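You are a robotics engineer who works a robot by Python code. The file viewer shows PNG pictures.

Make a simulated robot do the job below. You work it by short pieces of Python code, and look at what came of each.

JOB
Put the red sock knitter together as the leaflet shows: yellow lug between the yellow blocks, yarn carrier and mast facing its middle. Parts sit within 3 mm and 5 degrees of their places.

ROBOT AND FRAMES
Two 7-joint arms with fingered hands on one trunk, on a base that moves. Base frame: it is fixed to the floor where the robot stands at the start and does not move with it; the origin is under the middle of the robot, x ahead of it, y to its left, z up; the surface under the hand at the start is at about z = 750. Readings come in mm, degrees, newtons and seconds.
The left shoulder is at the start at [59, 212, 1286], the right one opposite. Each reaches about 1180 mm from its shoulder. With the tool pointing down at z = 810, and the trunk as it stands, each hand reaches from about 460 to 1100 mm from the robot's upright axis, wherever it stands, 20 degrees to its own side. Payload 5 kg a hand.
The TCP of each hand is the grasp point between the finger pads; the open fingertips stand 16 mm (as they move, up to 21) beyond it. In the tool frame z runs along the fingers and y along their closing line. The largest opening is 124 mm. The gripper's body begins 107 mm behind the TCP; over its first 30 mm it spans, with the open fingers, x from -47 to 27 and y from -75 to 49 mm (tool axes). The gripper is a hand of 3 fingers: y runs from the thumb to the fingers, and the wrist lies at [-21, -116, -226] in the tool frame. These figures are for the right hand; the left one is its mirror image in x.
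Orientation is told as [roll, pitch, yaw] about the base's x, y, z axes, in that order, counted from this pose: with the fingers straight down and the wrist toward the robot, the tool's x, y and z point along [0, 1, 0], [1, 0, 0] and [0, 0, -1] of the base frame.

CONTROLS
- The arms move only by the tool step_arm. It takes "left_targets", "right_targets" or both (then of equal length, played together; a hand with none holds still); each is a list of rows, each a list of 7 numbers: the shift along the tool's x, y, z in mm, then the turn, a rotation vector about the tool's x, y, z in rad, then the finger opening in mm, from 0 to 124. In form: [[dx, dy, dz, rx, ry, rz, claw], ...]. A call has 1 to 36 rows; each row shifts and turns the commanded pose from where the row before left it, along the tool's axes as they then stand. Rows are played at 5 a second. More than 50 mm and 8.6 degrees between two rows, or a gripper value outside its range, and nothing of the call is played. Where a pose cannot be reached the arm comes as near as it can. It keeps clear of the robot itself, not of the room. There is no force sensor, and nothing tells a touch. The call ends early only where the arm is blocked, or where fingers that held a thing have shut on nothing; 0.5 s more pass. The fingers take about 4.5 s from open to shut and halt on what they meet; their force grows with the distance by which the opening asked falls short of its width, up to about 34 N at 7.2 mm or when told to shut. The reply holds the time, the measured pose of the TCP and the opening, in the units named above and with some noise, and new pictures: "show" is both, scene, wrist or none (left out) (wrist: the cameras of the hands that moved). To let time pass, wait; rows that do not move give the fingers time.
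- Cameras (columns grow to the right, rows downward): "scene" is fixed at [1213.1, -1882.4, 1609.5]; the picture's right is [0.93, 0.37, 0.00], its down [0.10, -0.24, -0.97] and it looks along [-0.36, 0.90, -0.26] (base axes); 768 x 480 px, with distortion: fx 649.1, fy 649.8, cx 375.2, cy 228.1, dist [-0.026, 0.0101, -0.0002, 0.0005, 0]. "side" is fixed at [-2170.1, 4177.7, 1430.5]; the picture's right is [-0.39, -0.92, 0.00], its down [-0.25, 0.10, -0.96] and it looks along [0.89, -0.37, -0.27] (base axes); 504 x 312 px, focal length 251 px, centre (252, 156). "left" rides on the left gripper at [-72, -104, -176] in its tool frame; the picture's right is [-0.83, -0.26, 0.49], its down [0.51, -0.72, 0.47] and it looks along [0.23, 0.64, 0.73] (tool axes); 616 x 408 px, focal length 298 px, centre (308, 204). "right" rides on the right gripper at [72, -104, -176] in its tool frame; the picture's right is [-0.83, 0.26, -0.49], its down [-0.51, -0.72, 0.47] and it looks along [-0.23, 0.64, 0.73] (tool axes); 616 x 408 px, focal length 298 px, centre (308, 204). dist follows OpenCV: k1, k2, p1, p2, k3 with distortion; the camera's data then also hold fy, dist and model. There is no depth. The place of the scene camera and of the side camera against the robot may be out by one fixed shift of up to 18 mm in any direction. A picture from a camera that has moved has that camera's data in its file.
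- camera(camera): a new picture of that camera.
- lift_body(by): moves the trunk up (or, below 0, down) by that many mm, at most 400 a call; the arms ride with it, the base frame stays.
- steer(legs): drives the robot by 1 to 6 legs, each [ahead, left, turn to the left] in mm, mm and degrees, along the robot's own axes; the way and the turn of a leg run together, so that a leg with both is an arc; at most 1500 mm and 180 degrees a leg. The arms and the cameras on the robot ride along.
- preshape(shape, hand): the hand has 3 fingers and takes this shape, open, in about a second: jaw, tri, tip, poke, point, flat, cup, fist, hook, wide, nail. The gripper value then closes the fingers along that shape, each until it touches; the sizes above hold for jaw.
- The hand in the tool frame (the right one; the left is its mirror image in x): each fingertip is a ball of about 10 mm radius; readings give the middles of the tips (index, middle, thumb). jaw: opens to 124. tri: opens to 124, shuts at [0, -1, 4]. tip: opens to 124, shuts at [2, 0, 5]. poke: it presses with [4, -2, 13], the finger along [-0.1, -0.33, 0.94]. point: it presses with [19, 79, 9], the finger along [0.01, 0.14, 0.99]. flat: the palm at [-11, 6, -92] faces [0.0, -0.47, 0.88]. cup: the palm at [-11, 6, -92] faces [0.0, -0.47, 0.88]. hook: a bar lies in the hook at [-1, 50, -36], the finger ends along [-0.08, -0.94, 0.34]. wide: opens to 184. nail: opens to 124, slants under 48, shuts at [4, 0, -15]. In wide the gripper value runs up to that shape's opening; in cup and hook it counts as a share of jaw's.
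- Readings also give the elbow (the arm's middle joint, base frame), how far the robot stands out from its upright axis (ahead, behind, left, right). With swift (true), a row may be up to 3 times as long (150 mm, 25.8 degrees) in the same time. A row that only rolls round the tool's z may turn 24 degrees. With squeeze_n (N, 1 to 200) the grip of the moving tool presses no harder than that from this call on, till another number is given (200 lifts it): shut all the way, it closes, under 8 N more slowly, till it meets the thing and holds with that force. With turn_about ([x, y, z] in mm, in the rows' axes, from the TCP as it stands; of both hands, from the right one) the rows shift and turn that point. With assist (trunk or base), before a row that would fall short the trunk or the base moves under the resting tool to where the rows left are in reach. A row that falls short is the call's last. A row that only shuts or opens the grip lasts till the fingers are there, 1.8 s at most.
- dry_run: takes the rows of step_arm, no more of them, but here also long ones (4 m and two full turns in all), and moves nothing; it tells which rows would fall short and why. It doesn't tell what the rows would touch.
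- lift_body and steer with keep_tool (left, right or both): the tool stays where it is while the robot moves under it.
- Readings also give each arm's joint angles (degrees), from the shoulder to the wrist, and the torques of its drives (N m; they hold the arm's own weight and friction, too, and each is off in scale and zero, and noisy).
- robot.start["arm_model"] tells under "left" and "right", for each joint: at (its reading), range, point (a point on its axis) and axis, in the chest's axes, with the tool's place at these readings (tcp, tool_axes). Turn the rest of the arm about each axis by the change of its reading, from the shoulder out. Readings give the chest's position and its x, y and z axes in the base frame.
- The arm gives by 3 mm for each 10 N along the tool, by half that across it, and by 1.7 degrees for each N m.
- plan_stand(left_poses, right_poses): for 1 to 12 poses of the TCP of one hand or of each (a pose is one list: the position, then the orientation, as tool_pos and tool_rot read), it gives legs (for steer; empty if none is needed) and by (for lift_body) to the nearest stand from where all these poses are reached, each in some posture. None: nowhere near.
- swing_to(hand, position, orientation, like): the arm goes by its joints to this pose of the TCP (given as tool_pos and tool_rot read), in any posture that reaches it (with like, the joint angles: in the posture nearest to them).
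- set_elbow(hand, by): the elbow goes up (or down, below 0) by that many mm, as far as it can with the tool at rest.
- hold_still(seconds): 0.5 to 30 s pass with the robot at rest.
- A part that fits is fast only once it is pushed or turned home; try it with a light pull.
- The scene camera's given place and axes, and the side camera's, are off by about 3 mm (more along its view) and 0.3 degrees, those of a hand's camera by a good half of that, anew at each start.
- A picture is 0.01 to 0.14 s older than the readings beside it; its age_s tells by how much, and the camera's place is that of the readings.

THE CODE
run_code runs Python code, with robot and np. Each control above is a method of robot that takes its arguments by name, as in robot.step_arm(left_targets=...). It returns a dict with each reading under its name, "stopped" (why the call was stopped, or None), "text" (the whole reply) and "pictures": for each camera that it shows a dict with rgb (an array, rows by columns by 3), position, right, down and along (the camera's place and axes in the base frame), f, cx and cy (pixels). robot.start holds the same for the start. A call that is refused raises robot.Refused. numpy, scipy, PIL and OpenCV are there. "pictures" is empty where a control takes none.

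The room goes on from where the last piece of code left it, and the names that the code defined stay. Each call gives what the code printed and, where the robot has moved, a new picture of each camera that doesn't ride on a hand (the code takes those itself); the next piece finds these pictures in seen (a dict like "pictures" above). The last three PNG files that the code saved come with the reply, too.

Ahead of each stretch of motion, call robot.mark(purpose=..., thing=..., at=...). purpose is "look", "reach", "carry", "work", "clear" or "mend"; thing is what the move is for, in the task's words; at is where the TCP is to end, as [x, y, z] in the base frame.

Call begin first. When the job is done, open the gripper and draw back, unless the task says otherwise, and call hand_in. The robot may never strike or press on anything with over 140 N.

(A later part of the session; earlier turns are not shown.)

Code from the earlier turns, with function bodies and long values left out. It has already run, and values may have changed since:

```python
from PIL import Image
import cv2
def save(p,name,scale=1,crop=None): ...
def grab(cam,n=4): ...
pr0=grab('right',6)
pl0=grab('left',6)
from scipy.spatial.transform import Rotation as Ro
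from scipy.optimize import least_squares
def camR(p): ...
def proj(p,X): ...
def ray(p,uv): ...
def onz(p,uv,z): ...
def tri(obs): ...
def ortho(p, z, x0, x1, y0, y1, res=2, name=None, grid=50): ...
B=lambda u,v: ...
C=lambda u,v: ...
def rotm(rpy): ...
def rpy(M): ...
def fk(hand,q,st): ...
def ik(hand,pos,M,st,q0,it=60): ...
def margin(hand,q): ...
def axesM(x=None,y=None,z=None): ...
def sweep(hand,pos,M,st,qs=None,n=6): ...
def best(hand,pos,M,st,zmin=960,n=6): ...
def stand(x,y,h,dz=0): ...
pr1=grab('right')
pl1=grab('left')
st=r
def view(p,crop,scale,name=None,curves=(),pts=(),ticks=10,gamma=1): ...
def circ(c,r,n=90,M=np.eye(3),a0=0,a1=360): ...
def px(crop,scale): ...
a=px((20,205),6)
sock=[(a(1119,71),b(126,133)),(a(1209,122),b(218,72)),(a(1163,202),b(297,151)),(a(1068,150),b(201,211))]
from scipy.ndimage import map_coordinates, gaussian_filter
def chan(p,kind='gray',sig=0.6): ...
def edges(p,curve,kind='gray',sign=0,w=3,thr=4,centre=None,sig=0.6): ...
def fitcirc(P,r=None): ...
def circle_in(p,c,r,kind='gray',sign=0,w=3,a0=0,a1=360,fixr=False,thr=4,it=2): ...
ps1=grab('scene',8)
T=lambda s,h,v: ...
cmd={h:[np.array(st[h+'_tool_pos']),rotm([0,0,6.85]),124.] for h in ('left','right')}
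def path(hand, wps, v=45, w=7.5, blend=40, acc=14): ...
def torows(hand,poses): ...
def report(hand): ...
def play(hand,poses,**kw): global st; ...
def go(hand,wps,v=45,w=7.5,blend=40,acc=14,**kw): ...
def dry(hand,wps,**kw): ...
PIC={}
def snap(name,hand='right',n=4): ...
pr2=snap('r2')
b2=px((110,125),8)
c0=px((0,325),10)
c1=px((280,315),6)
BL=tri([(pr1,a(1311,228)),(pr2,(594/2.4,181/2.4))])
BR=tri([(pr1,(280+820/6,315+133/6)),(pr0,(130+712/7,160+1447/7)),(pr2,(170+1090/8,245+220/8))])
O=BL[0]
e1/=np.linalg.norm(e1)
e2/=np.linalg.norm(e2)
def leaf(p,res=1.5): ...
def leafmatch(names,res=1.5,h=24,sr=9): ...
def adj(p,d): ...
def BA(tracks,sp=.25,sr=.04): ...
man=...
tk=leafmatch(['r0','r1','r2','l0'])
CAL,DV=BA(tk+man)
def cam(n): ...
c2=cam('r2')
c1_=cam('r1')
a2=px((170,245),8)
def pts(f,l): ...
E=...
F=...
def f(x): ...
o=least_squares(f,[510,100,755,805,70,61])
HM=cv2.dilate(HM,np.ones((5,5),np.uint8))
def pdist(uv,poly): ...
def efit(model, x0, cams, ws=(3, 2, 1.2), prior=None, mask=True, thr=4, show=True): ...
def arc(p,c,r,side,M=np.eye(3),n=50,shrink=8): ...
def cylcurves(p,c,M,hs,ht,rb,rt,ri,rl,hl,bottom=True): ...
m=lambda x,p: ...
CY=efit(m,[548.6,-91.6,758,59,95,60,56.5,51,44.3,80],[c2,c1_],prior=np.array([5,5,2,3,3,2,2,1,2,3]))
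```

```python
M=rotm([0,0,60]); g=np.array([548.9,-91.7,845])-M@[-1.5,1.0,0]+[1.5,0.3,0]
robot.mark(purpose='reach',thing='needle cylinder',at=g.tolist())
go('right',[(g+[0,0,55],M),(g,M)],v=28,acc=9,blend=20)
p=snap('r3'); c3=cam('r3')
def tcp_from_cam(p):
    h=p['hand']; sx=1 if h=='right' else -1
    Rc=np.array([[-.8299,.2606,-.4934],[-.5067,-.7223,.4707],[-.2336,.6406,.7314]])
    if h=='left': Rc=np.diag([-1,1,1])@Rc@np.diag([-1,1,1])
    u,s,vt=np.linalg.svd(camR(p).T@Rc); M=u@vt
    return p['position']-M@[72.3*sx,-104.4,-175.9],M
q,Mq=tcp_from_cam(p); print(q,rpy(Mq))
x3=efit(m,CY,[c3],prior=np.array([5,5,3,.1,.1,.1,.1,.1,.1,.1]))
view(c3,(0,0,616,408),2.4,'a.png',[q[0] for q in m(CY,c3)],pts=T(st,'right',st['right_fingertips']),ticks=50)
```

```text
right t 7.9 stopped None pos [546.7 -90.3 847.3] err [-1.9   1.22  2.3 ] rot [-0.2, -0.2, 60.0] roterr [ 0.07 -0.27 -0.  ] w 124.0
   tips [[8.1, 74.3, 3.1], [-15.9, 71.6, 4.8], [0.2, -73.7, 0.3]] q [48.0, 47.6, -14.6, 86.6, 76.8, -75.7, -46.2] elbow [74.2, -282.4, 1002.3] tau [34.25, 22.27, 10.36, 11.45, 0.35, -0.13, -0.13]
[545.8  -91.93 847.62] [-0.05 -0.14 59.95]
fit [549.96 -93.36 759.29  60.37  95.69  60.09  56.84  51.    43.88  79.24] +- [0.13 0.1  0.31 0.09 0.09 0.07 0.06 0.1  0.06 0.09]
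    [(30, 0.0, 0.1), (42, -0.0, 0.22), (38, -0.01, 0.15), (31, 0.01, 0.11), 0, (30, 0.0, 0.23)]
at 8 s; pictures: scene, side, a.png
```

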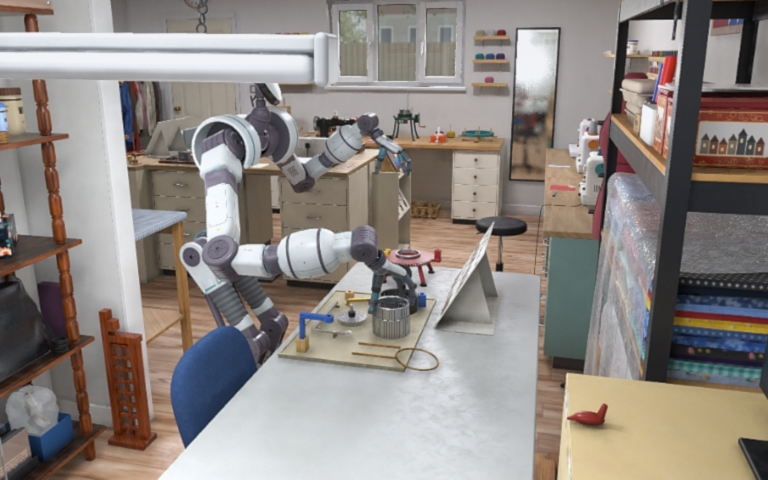

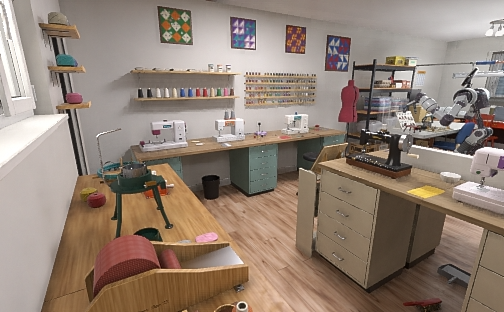

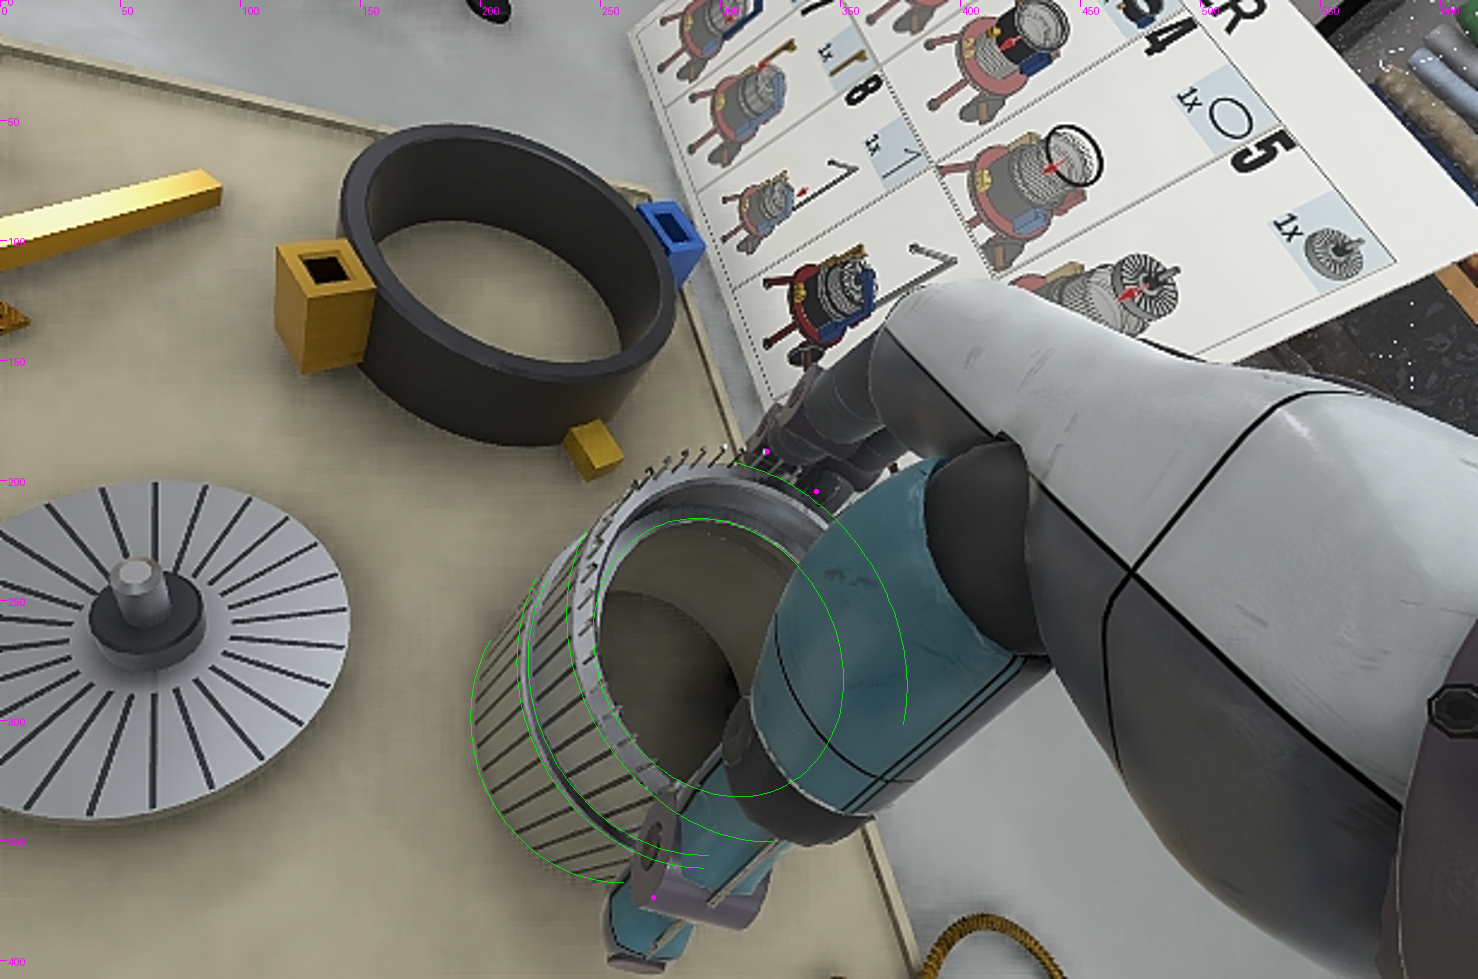

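```python
ps=grab('scene',8)
view(ps,(350,245,440,345),12,'a.png',pts=T(st,'right',st['right_fingertips']))
view(c3,(270,140,390,240),12,'b.png',gamma=.7,pts=T(st,'right',st['right_fingertips'])); view(c3,(220,290,350,408),11,'c.png',gamma=.7,pts=T(st,'right',st['right_fingertips']))
```

```text
at 8 s; pictures: a.png, b.png, c.png
```

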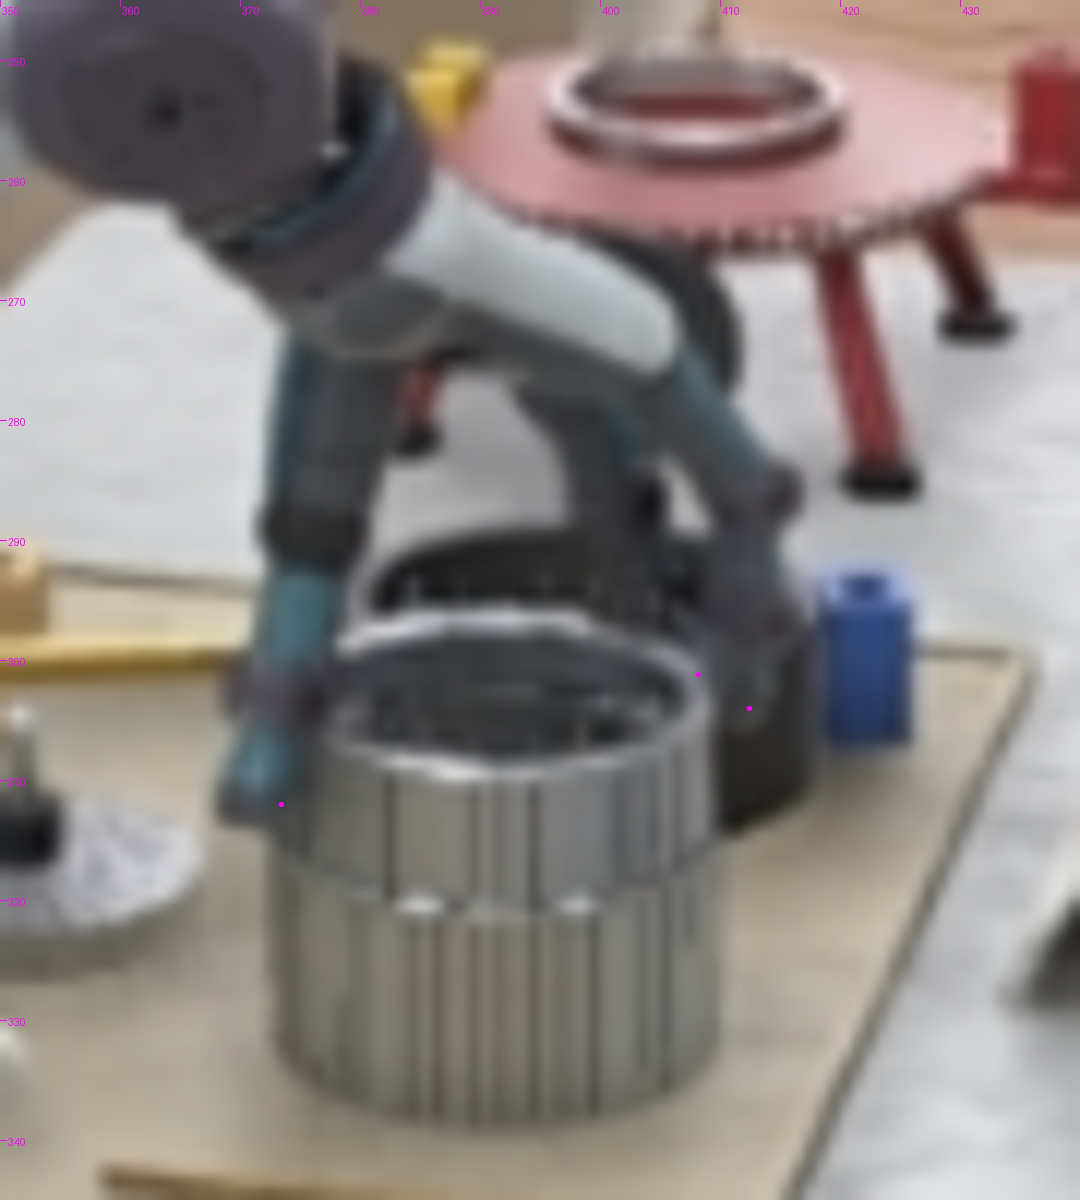

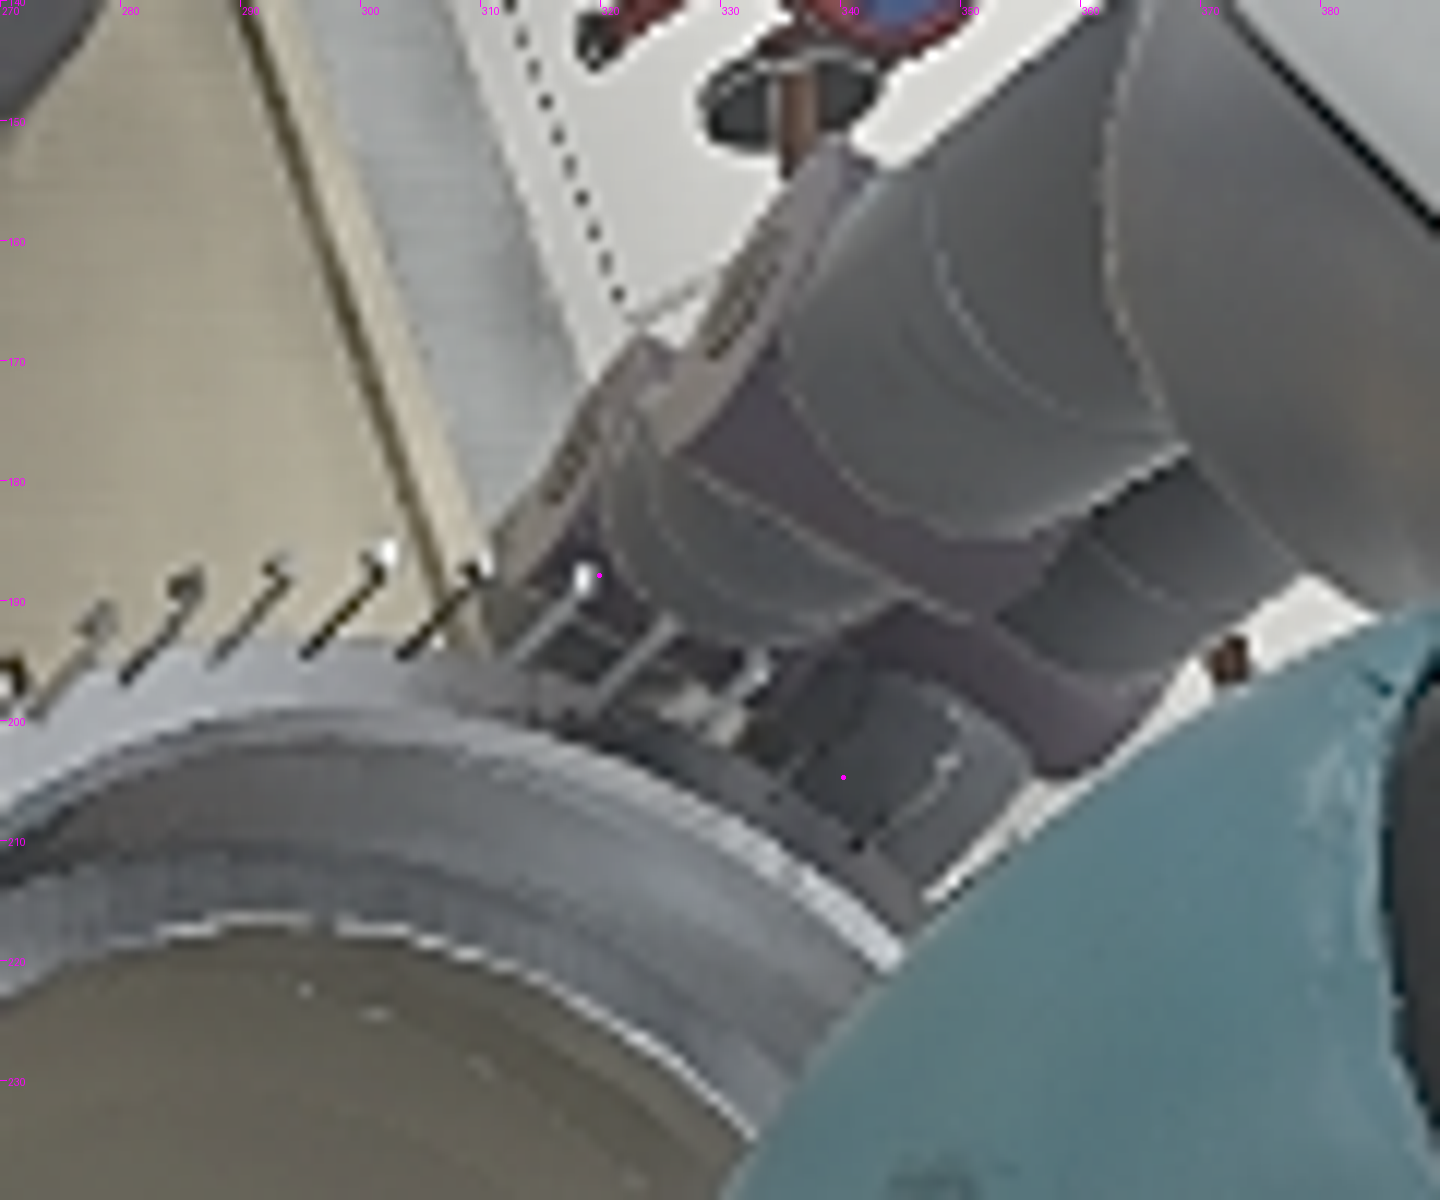

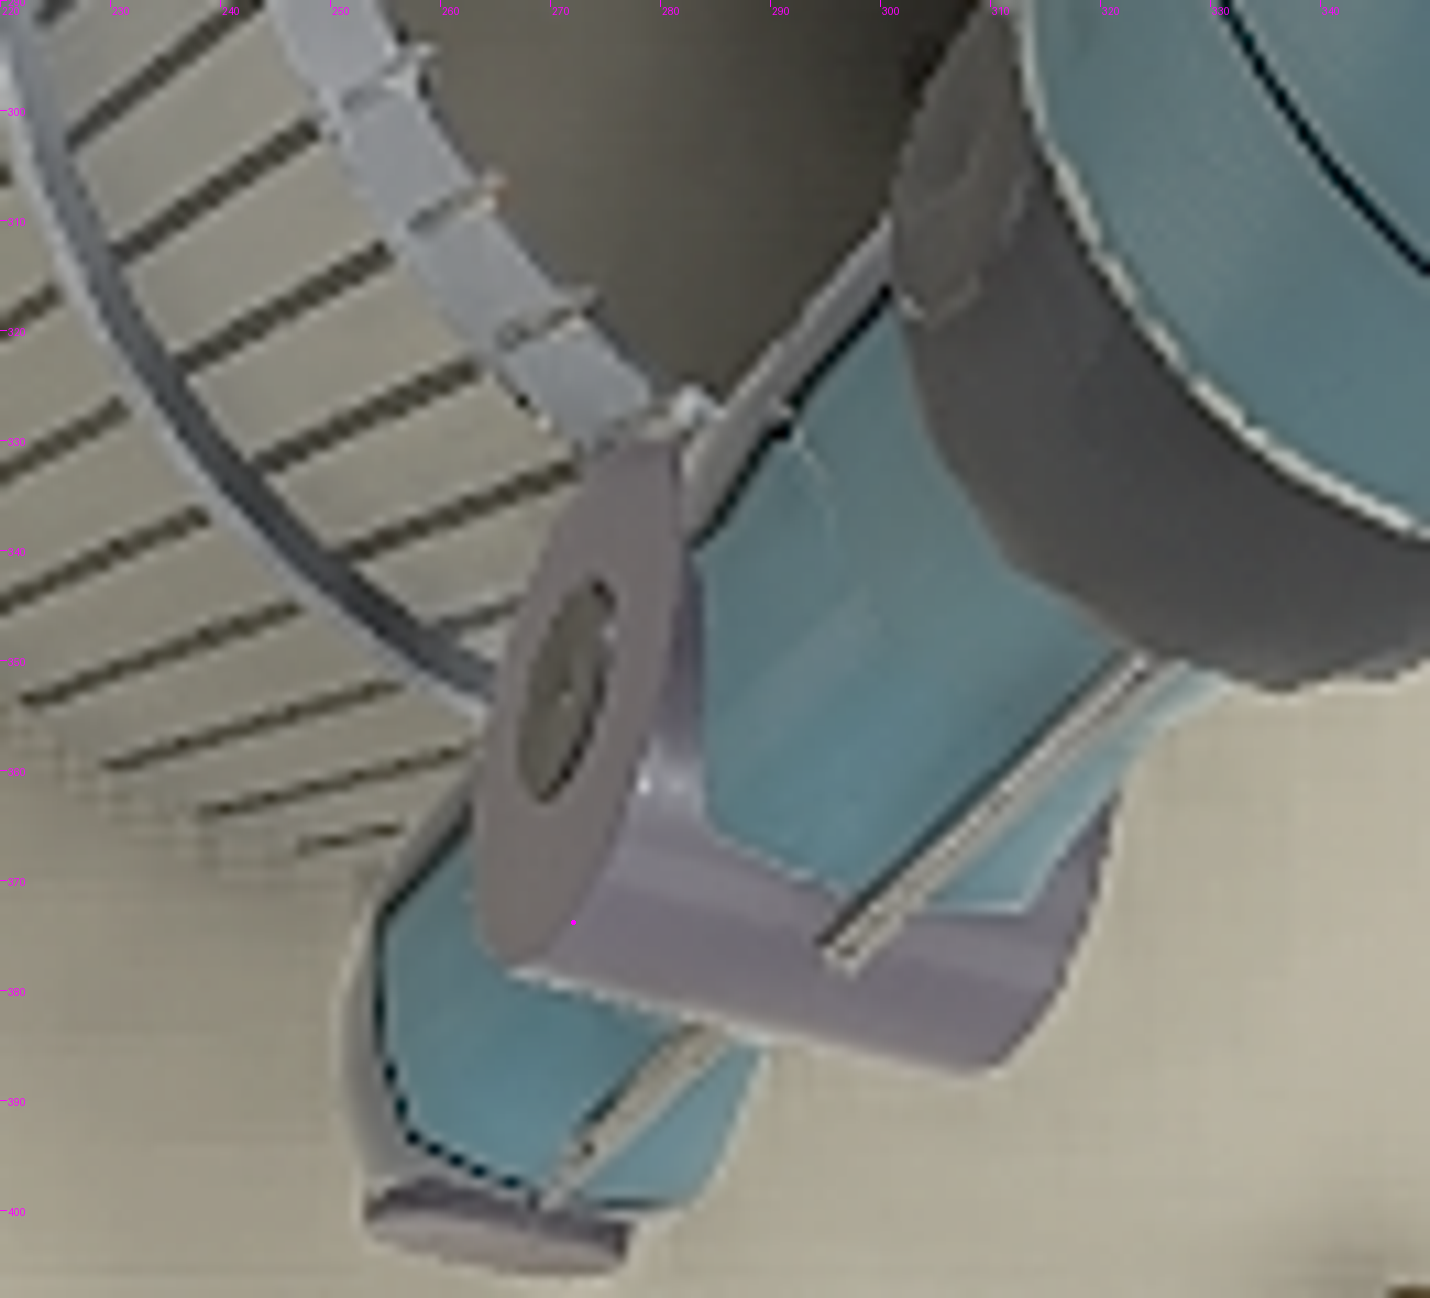

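```python
g2=g+[1.5,-1.2,4.5]
play('right',[(g2,M,124),(g2,M,116),(g2,M,100),(g2,M,100)])
p=snap('r4'); c4=cam('r4'); print(tcp_from_cam(p)[0])
def cylfit(c,x0):
    mm=lambda x,p:cylcurves(p,x[:3],Ro.from_rotvec(np.radians([x[3],x[4],0])).as_matrix(),*CY[3:])
    x=efit(mm,x0,[c],ws=(4,3,2,1.2),prior=np.array([5,5,3,3,3])); return x,[q[0] for q in mm(x,c)]
x4,cv=cylfit(c4,np.r_[x3[:3],0,0])
view(c4,(150,130,430,408),4,'a.png',cv,pts=T(st,'right',st['right_fingertips']),ticks=50)
```

```text
right t 9.1 stopped None pos [546.8 -91.1 851.9] err [-3.3   1.62  2.4 ] rot [-0.3, 0.8, 59.9] roterr [-0.84  0.14 -0.1 ] w 114.0
   tips [[8.5, 70.9, 4.1], [-16.5, 61.8, 6.0], [-0.1, -67.4, 3.2]] q [48.7, 47.8, -15.2, 86.8, 76.2, -76.3, -45.5] elbow [80.8, -285.2, 1003.8] tau [38.22, 22.68, 11.04, 11.63, 0.33, 0.49, -0.02]
[545.92 -92.43 851.93]
fit [548.86 -94.32 759.45   0.54   0.05] +- [0.07 0.16 0.23 0.1  0.05]
    [(32, 0.05, 0.12), (45, -0.13, 0.22), (40, 0.0, 0.18), (37, -0.02, 0.11), 0, (38, 0.13, 0.25)]
at 9 s; pictures: scene, side, a.png
```

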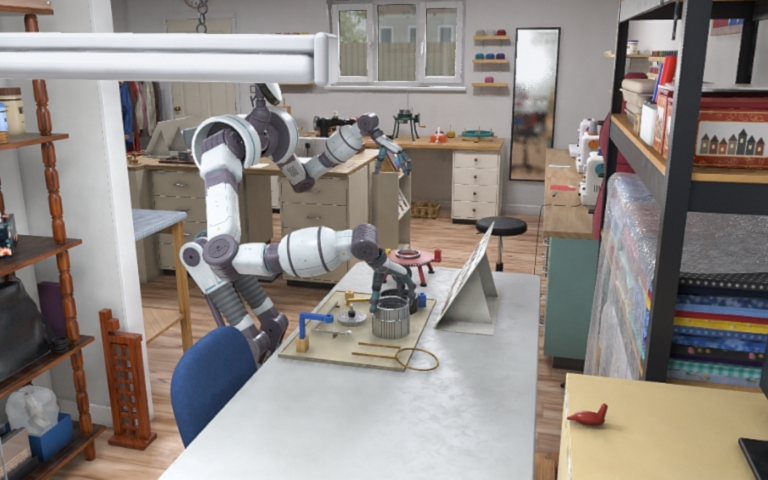

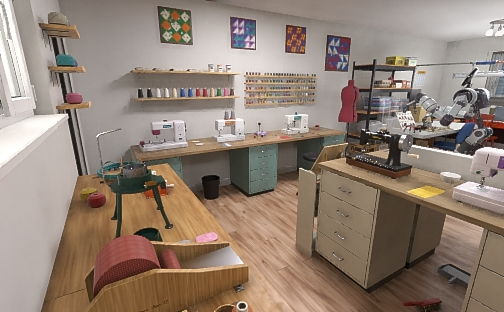

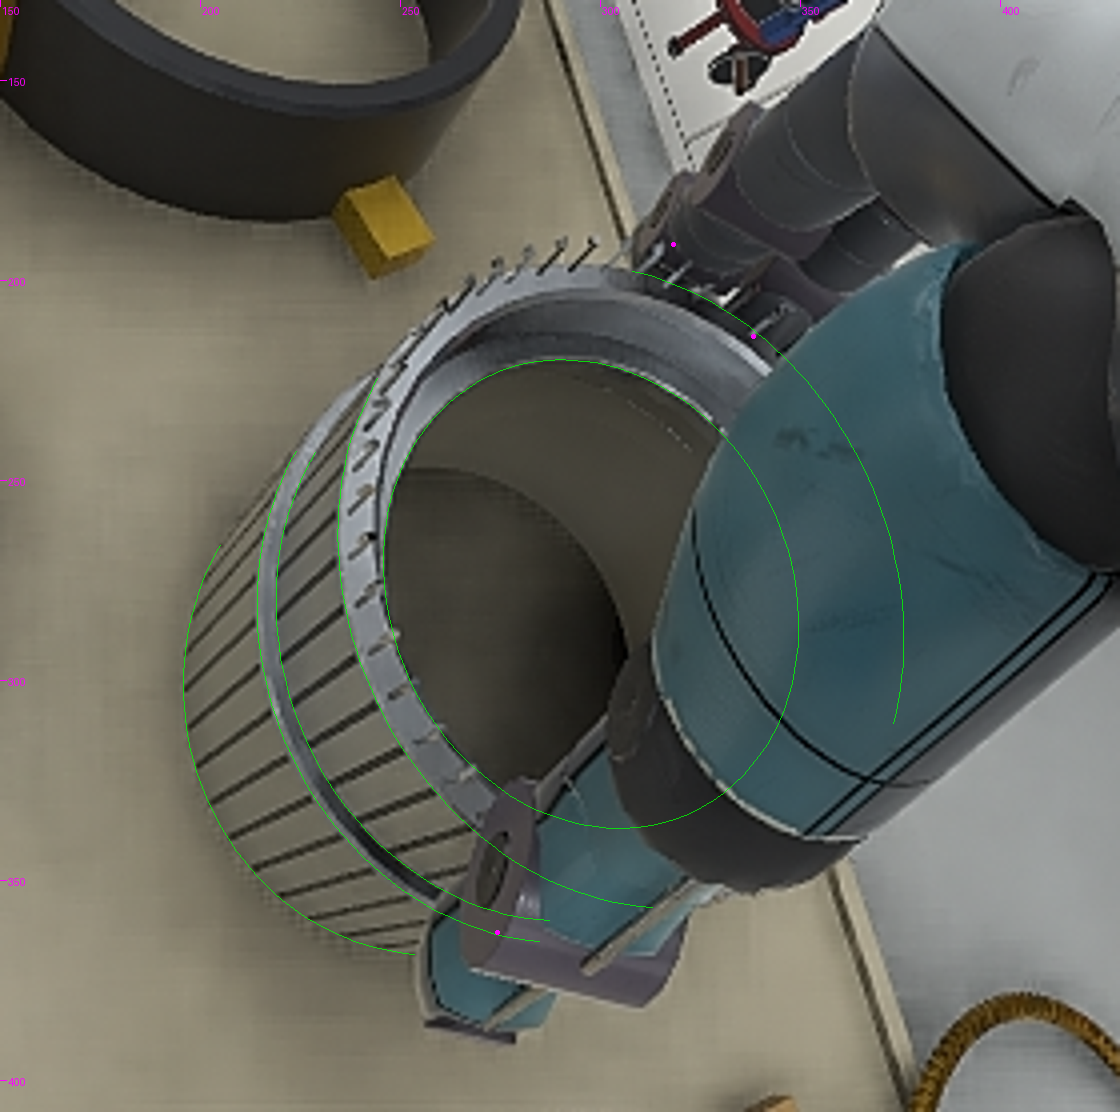

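```python
robot.mark(purpose='carry',thing='needle cylinder',at=[422.5,435,932])
go('right',[(g2+[0,0,30],M)],v=12,acc=5)
p=snap('r5'); c5=cam('r5'); q,Mq=tcp_from_cam(p); print(q,rpy(Mq))
x5,cv=cylfit(c5,x4+np.r_[q-tcp_from_cam(PIC['r4'])[0],0,0])
view(c5,(150,130,430,408),4,'a.png',cv,pts=T(st,'right',st['right_fingertips']),ticks=50)
```

```text
right t 10.3 stopped None pos [549.6 -95.  878.3] err [-0.5  -2.28 -1.2 ] rot [-0.1, 0.2, 59.9] roterr [-0.22  0.01 -0.1 ] w 113.5
   tips [[9.1, 69.8, 3.7], [-16.5, 61.8, 6.0], [-0.9, -67.9, 3.2]] q [49.9, 48.6, -14.4, 88.0, 77.4, -78.0, -44.3] elbow [83.5, -288.3, 1013.5] tau [49.62, 23.1, 16.19, 16.56, 2.12, 1.32, 0.2]
[548.03 -92.99 878.68] [ 0.07  0.18 60.01]
fit [548.94 -93.8  785.05   1.29   1.16] +- [0.07 0.1  0.23 0.07 0.05]
    [(32, 0.08, 0.12), (42, -0.14, 0.29), (40, -0.01, 0.2), (33, 0.01, 0.11), 0, (46, 0.01, 0.17)]
at 10 s; pictures: scene, side, a.png
```

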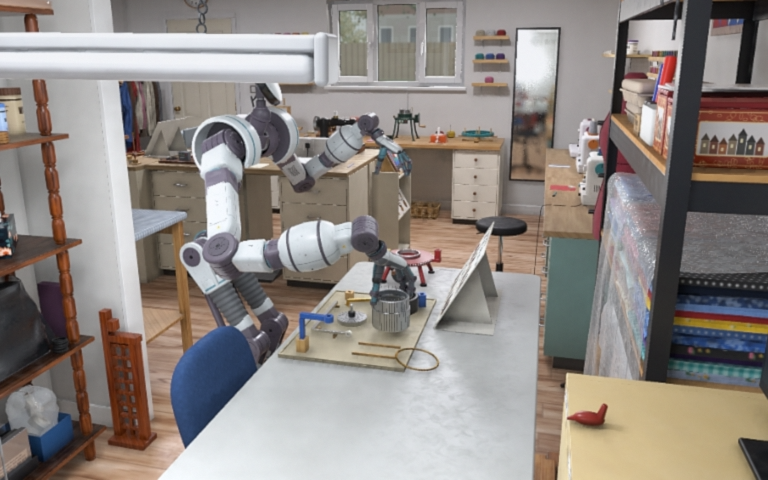

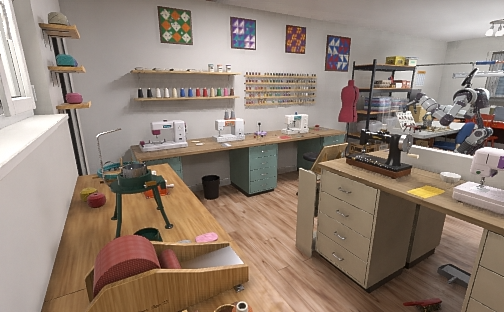

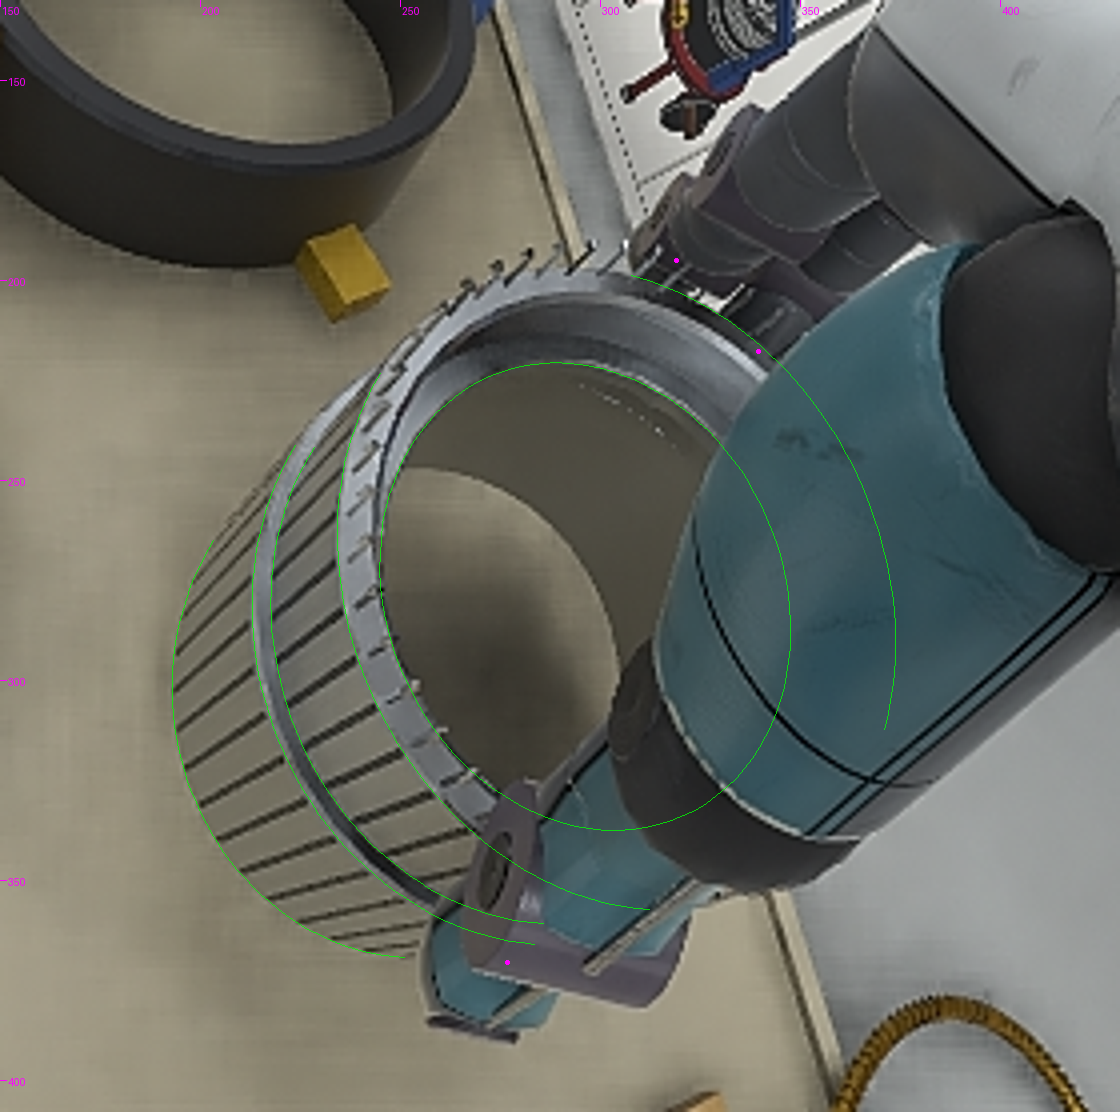

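```python
def rv(*d): return Ro.from_rotvec(np.radians(d)).as_matrix()
M2=rv(-1.0,-1.1,0)@M
go('right',[([545,-85,950],M2),([470,250,1010],M2),([425,435,990],M2)],v=40,acc=10,blend=50)
p=snap('r6')
tk=leafmatch(['r0','r1','r2','r3','r5','r6','l0']); CAL,DV=BA(tk+man,.15,.02)
c6=cam('r6'); q6,Mq6=tcp_from_cam(p); print(q6,rpy(Mq6),q6-cmd['right'][0])
x6,cv=cylfit(c6,np.r_[q6+Mq6@Mq.T@(x5[:3]-q),0,0])
view(c6,(0,0,616,408),2.4,'a.png',cv+[circ([422.7,435.1,850],49.4),circ([422.7,435.1,840],97.1)],ticks=50)
```

```text
t: 13.2
left_tool_pos: [188.8, 879.0, 1081.1]
left_tool_rot: [0.0, 0.1, 6.8]
left_width: 123.5
left_shape: jaw
left_fingertips: [[-9.2, 70.6, 3.6], [16.4, 71.3, 5.5], [-0.6, -72.1, 1.7]]
left_joint angles: [8.3, 54.5, 46.4, 124.0, 66.5, -93.5, 6.1]
left_joint torques: [9.14, 28.28, 15.1, 4.48, 0.22, 1.59, 0.11]
left_elbow: [-276.8, 859.9, 1031.2]
right_tool_pos: [463.6, 259.0, 1006.3]
right_tool_rot: [-1.5, 0.7, 59.8]
right_width: 56.0
right_shape: jaw
right_fingertips: [[8.6, 40.4, 7.3], [-14.9, 44.9, 5.4], [0.0, -38.9, 4.2]]
right_joint angles: [64.4, 29.3, -32.0, 112.9, 56.0, -90.0, -3.4]
right_joint torques: [47.19, 6.17, 9.74, 11.86, 0.25, 1.12, 0.18]
right_elbow: [194.1, -139.0, 987.2]
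right joints allow a turn about the tool's z of: [70.0, -180.0]
trunk travel left (down, up): [-477.0, 87.0]
robot x, y, heading: [-218.0, 244.0, 6.8]
stands out: [755.0, 260.0, 704.0, 519.0]
chest position: [-177.9, 250.7, 1294.2]
chest axes: [[0.9155, 0.1094, -0.3871], [-0.1192, 0.9929, -0.0013], [0.3842, 0.0473, 0.922]]
stopped in row 13 (right hand): the held thing left the tool; the commanded pose is now the measured one
right t 13.2 stopped stopped in row 13 (right hand): the held thing left the tool; the commanded pose is now the measured one pos [ 463.6  259.  1006.3] err [  38.6 -176.    16.3] rot [-1.5, 0.7, 59.8] roterr [-0.36  0.15 -0.2 ] w 56.0
   tips [[8.6, 40.4, 7.3], [-14.9, 44.9, 5.4], [0.0, -38.9, 4.2]] q [64.4, 29.3, -32.0, 112.9, 56.0, -90.0, -3.4] elbow [194.1, -139.0, 987.2] tau [47.19, 6.17, 9.74, 11.86, 0.25, 1.12, 0.18]
right [ 0.58 -0.67 -1.05 -0.1  -0.09 -0.12] +- [0.71 0.65 0.93 0.03 0.04 0.04]
left [-1.64  1.43  2.5  -0.27  0.26 -0.03] +- [0.82 0.82 0.99 0.07 0.06 0.04]
rms px 0.05193011166443247
l0 111 [-0.01  0.01  0.02 -0.    0.   -0.  ]
r0 109 [ 0.04 -0.15 -0.18  0.    0.    0.02]
r1 49 [ 0.1   0.05  0.02  0.01  0.01 -0.02]
r2 140 [ 0.2   0.11  0.25 -0.02  0.02  0.04]
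r3 110 [-0.52 -0.64  0.32  0.04 -0.06 -0.03]
r5 129 [ 0.19  0.63 -0.42 -0.04  0.03 -0.01]
[ 462.97  258.92 1006.35] [-1.53  0.55 59.95] [  37.97 -176.08   16.35]
fit [464.35 258.86 915.43   2.14  -0.72] +- [0.2  0.18 0.55 0.2  0.16]
    [(2, 0.29, 0.35), (4, -0.08, 0.32), (1, -0.01, 0.01), 0, 0, (11, 0.02, 0.24)]
at 14 s; pictures: scene, side, a.png
```

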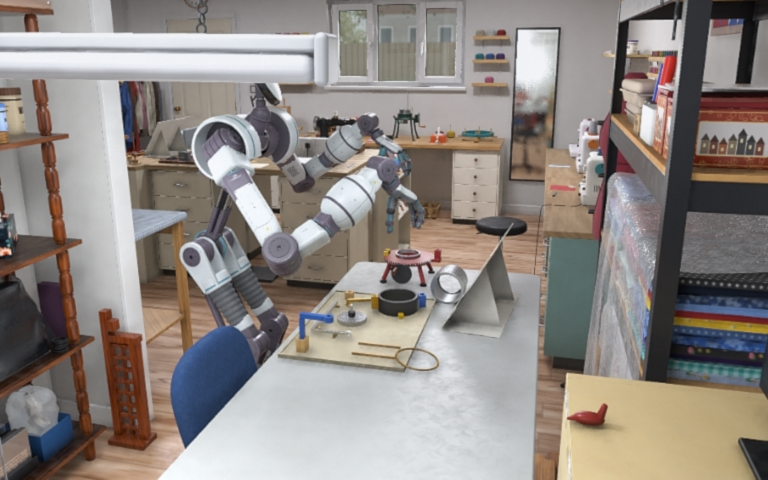

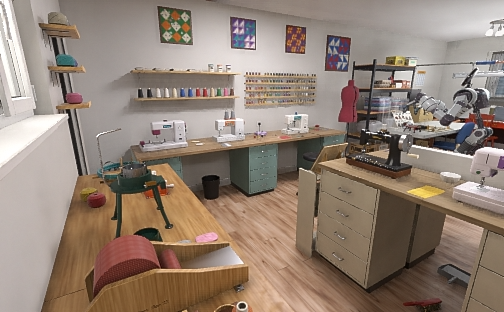

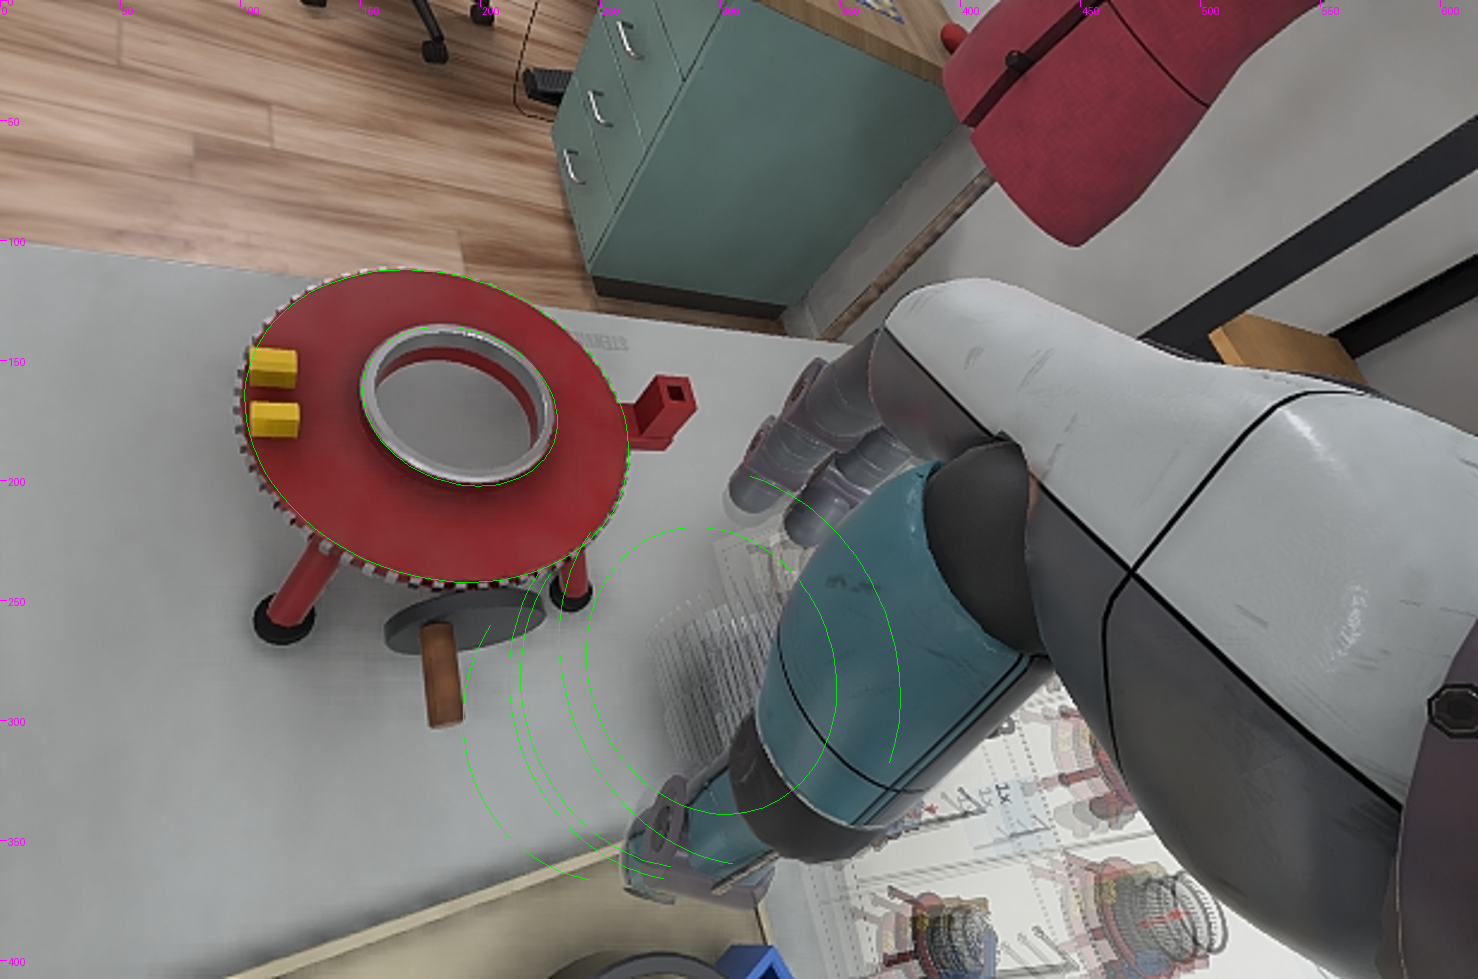

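```python
pa=grab('right',1); sa=grab('scene',1); pb=grab('right',1); sb=grab('scene',1)
pa['hand']=pb['hand']='right'
view(pb,(0,0,616,408),2.4,'a.png',ticks=50); view(sb,(270,210,540,380),5,'b.png',ticks=20)
d=gaussian_filter(pa['rgb'].mean(2)-pb['rgb'].mean(2),1); Image.fromarray(np.clip(128+4*d,0,255).astype(np.uint8)).save('c.png')
```

```text
at 14 s; pictures: a.png, b.png, c.png
```

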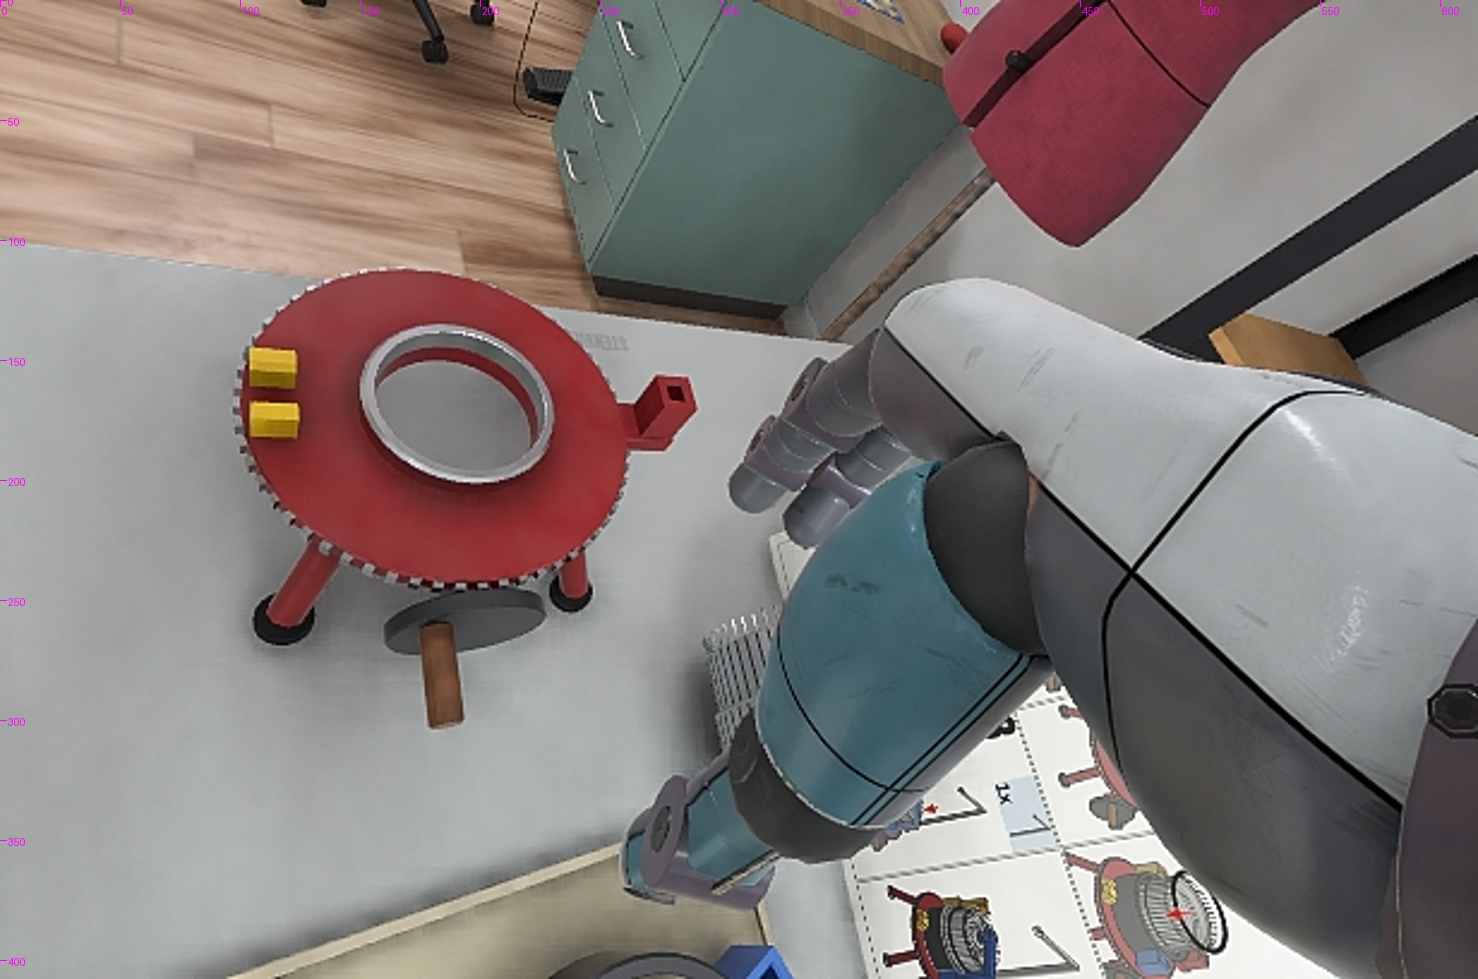

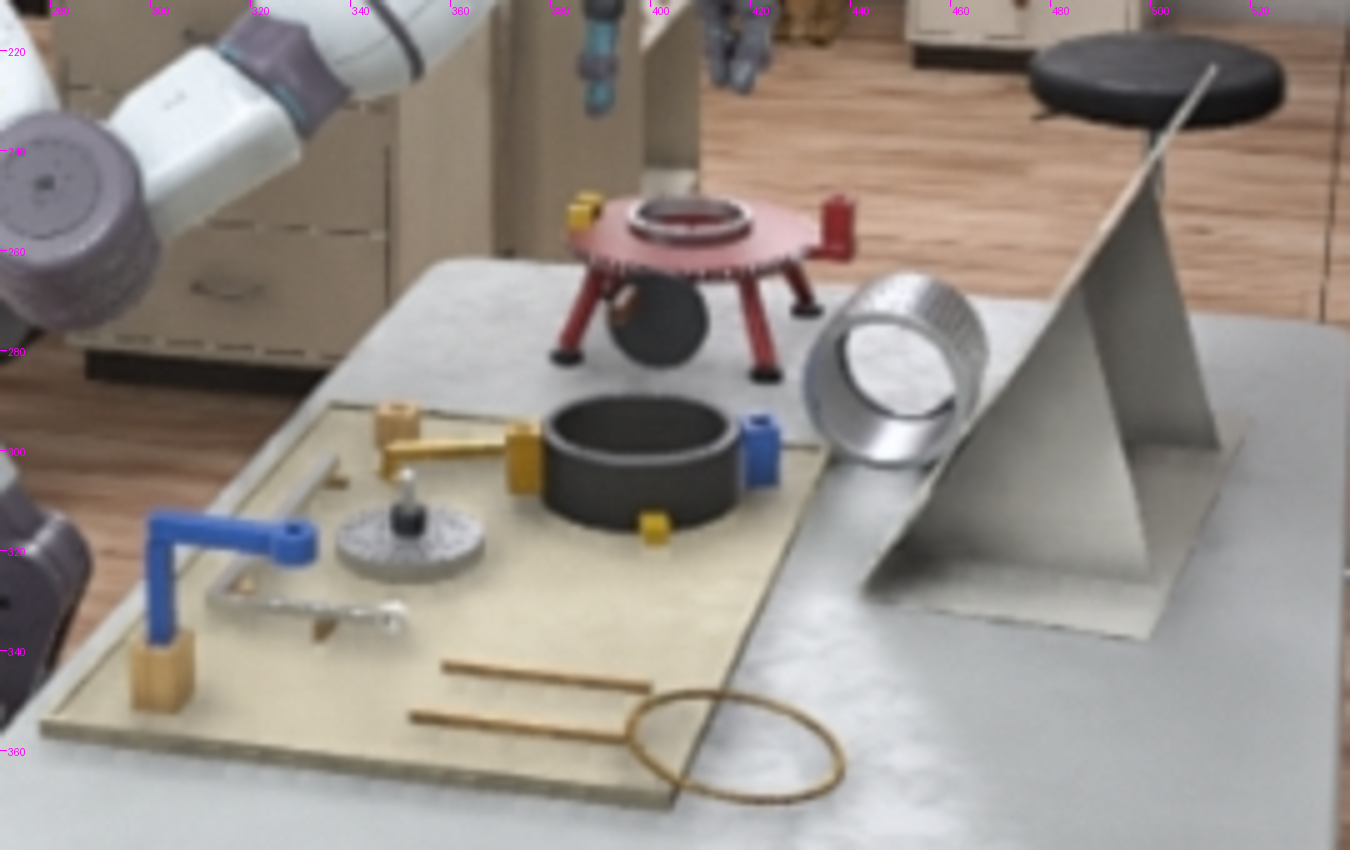

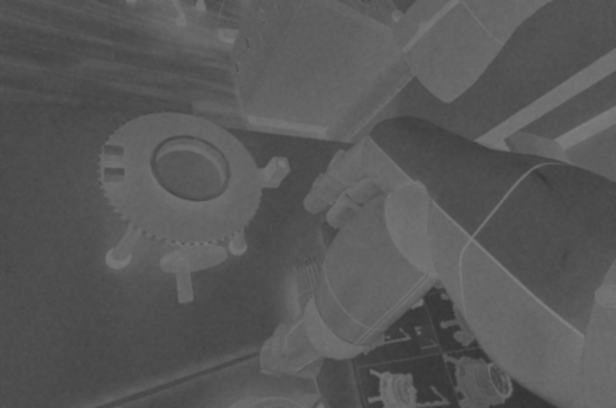

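```python
def jac(hand,s):
    p,Mq,pts,axs=fk(hand,s[hand+'_joint angles'],s); return np.cross(axs,p-pts),axs,pts,p,Mq
def gravrow(hand,s):
    J,axs,pts,p,Mq=jac(hand,s); g=np.array([0,0,9.81])
    cs=[(2,(pts[2]+pts[3])/2),(2,pts[3]),(4,(pts[4]+pts[5])/2),(4,pts[5]),(6,p+Mq@[-15,-40,-140])]
    return np.array([[np.cross(axs[i],c-pts[i])@g/1000 if i<=k else 0 for k,c in cs] for i in range(7)])
free=[robot.start,PIC['r1']['st'],PIC['r2']['st'],PIC['r6']['st']]
A=np.vstack([gravrow('right',s) for s in free]); y=np.concatenate([s['right_joint torques'] for s in free]); W=np.tile([.3,.3,.6,.6,2,3,3],len(free))
mm_=np.linalg.lstsq(A*W[:,None],y*W,rcond=1e-3)[0]; print(mm_); print((y-A@mm_).reshape(-1,7))
for n in ['r3','r4','r5']:
    s=PIC[n]['st']; d=s['right_joint torques']-gravrow('right',s)@mm_; J=jac('right',s)[0]/1000; print(n,d,'Jz',J[:,2],'Fz',d/J[:,2])
cmd['right']=[np.array(tcp_from_cam(PIC['r6'])[0]),tcp_from_cam(PIC['r6'])[1],100.]
p=snap('r6'); c6=cam('r6'); ps2=grab('scene',8)
view(ps2,(415,215,530,345),11,'a.png'); view(c6,(270,200,560,408),5,'b.png'); view(c6,(85,100,300,310),6,'c.png')
```

```text
[106.71 -70.79  24.27 -13.17   1.56]
[[  4.69  -2.77  -1.38  -0.05  -0.07  -0.11   0.07]
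 [  4.06  -3.73  -2.32   0.36   0.09   0.13   0.08]
 [  8.09 -12.77  -1.81   0.56   0.34  -0.3    0.06]
 [  3.75  -5.16  -2.81  -0.07   0.15  -0.02   0.12]]
r3 [  0.55 -13.15  -3.27  -1.68  -0.52  -0.88  -0.19] Jz [0.66 0.19 0.43 0.31 0.1  0.07 0.01] Fz [  0.83 -68.19  -7.65  -5.45  -5.49 -12.86 -14.71]
r4 [  4.2  -12.55  -2.67  -1.4   -0.52  -0.26  -0.08] Jz [0.66 0.19 0.43 0.31 0.09 0.07 0.01] Fz [  6.34 -65.24  -6.23  -4.58  -5.66  -3.83  -6.25]
r5 [ 15.29 -12.1    2.35   3.73   1.27   0.55   0.14] Jz [0.66 0.19 0.43 0.3  0.09 0.07 0.01] Fz [ 23.07 -63.53   5.43  12.62  13.6    7.73  11.15]
at 14 s; pictures: a.png, b.png, c.png
```

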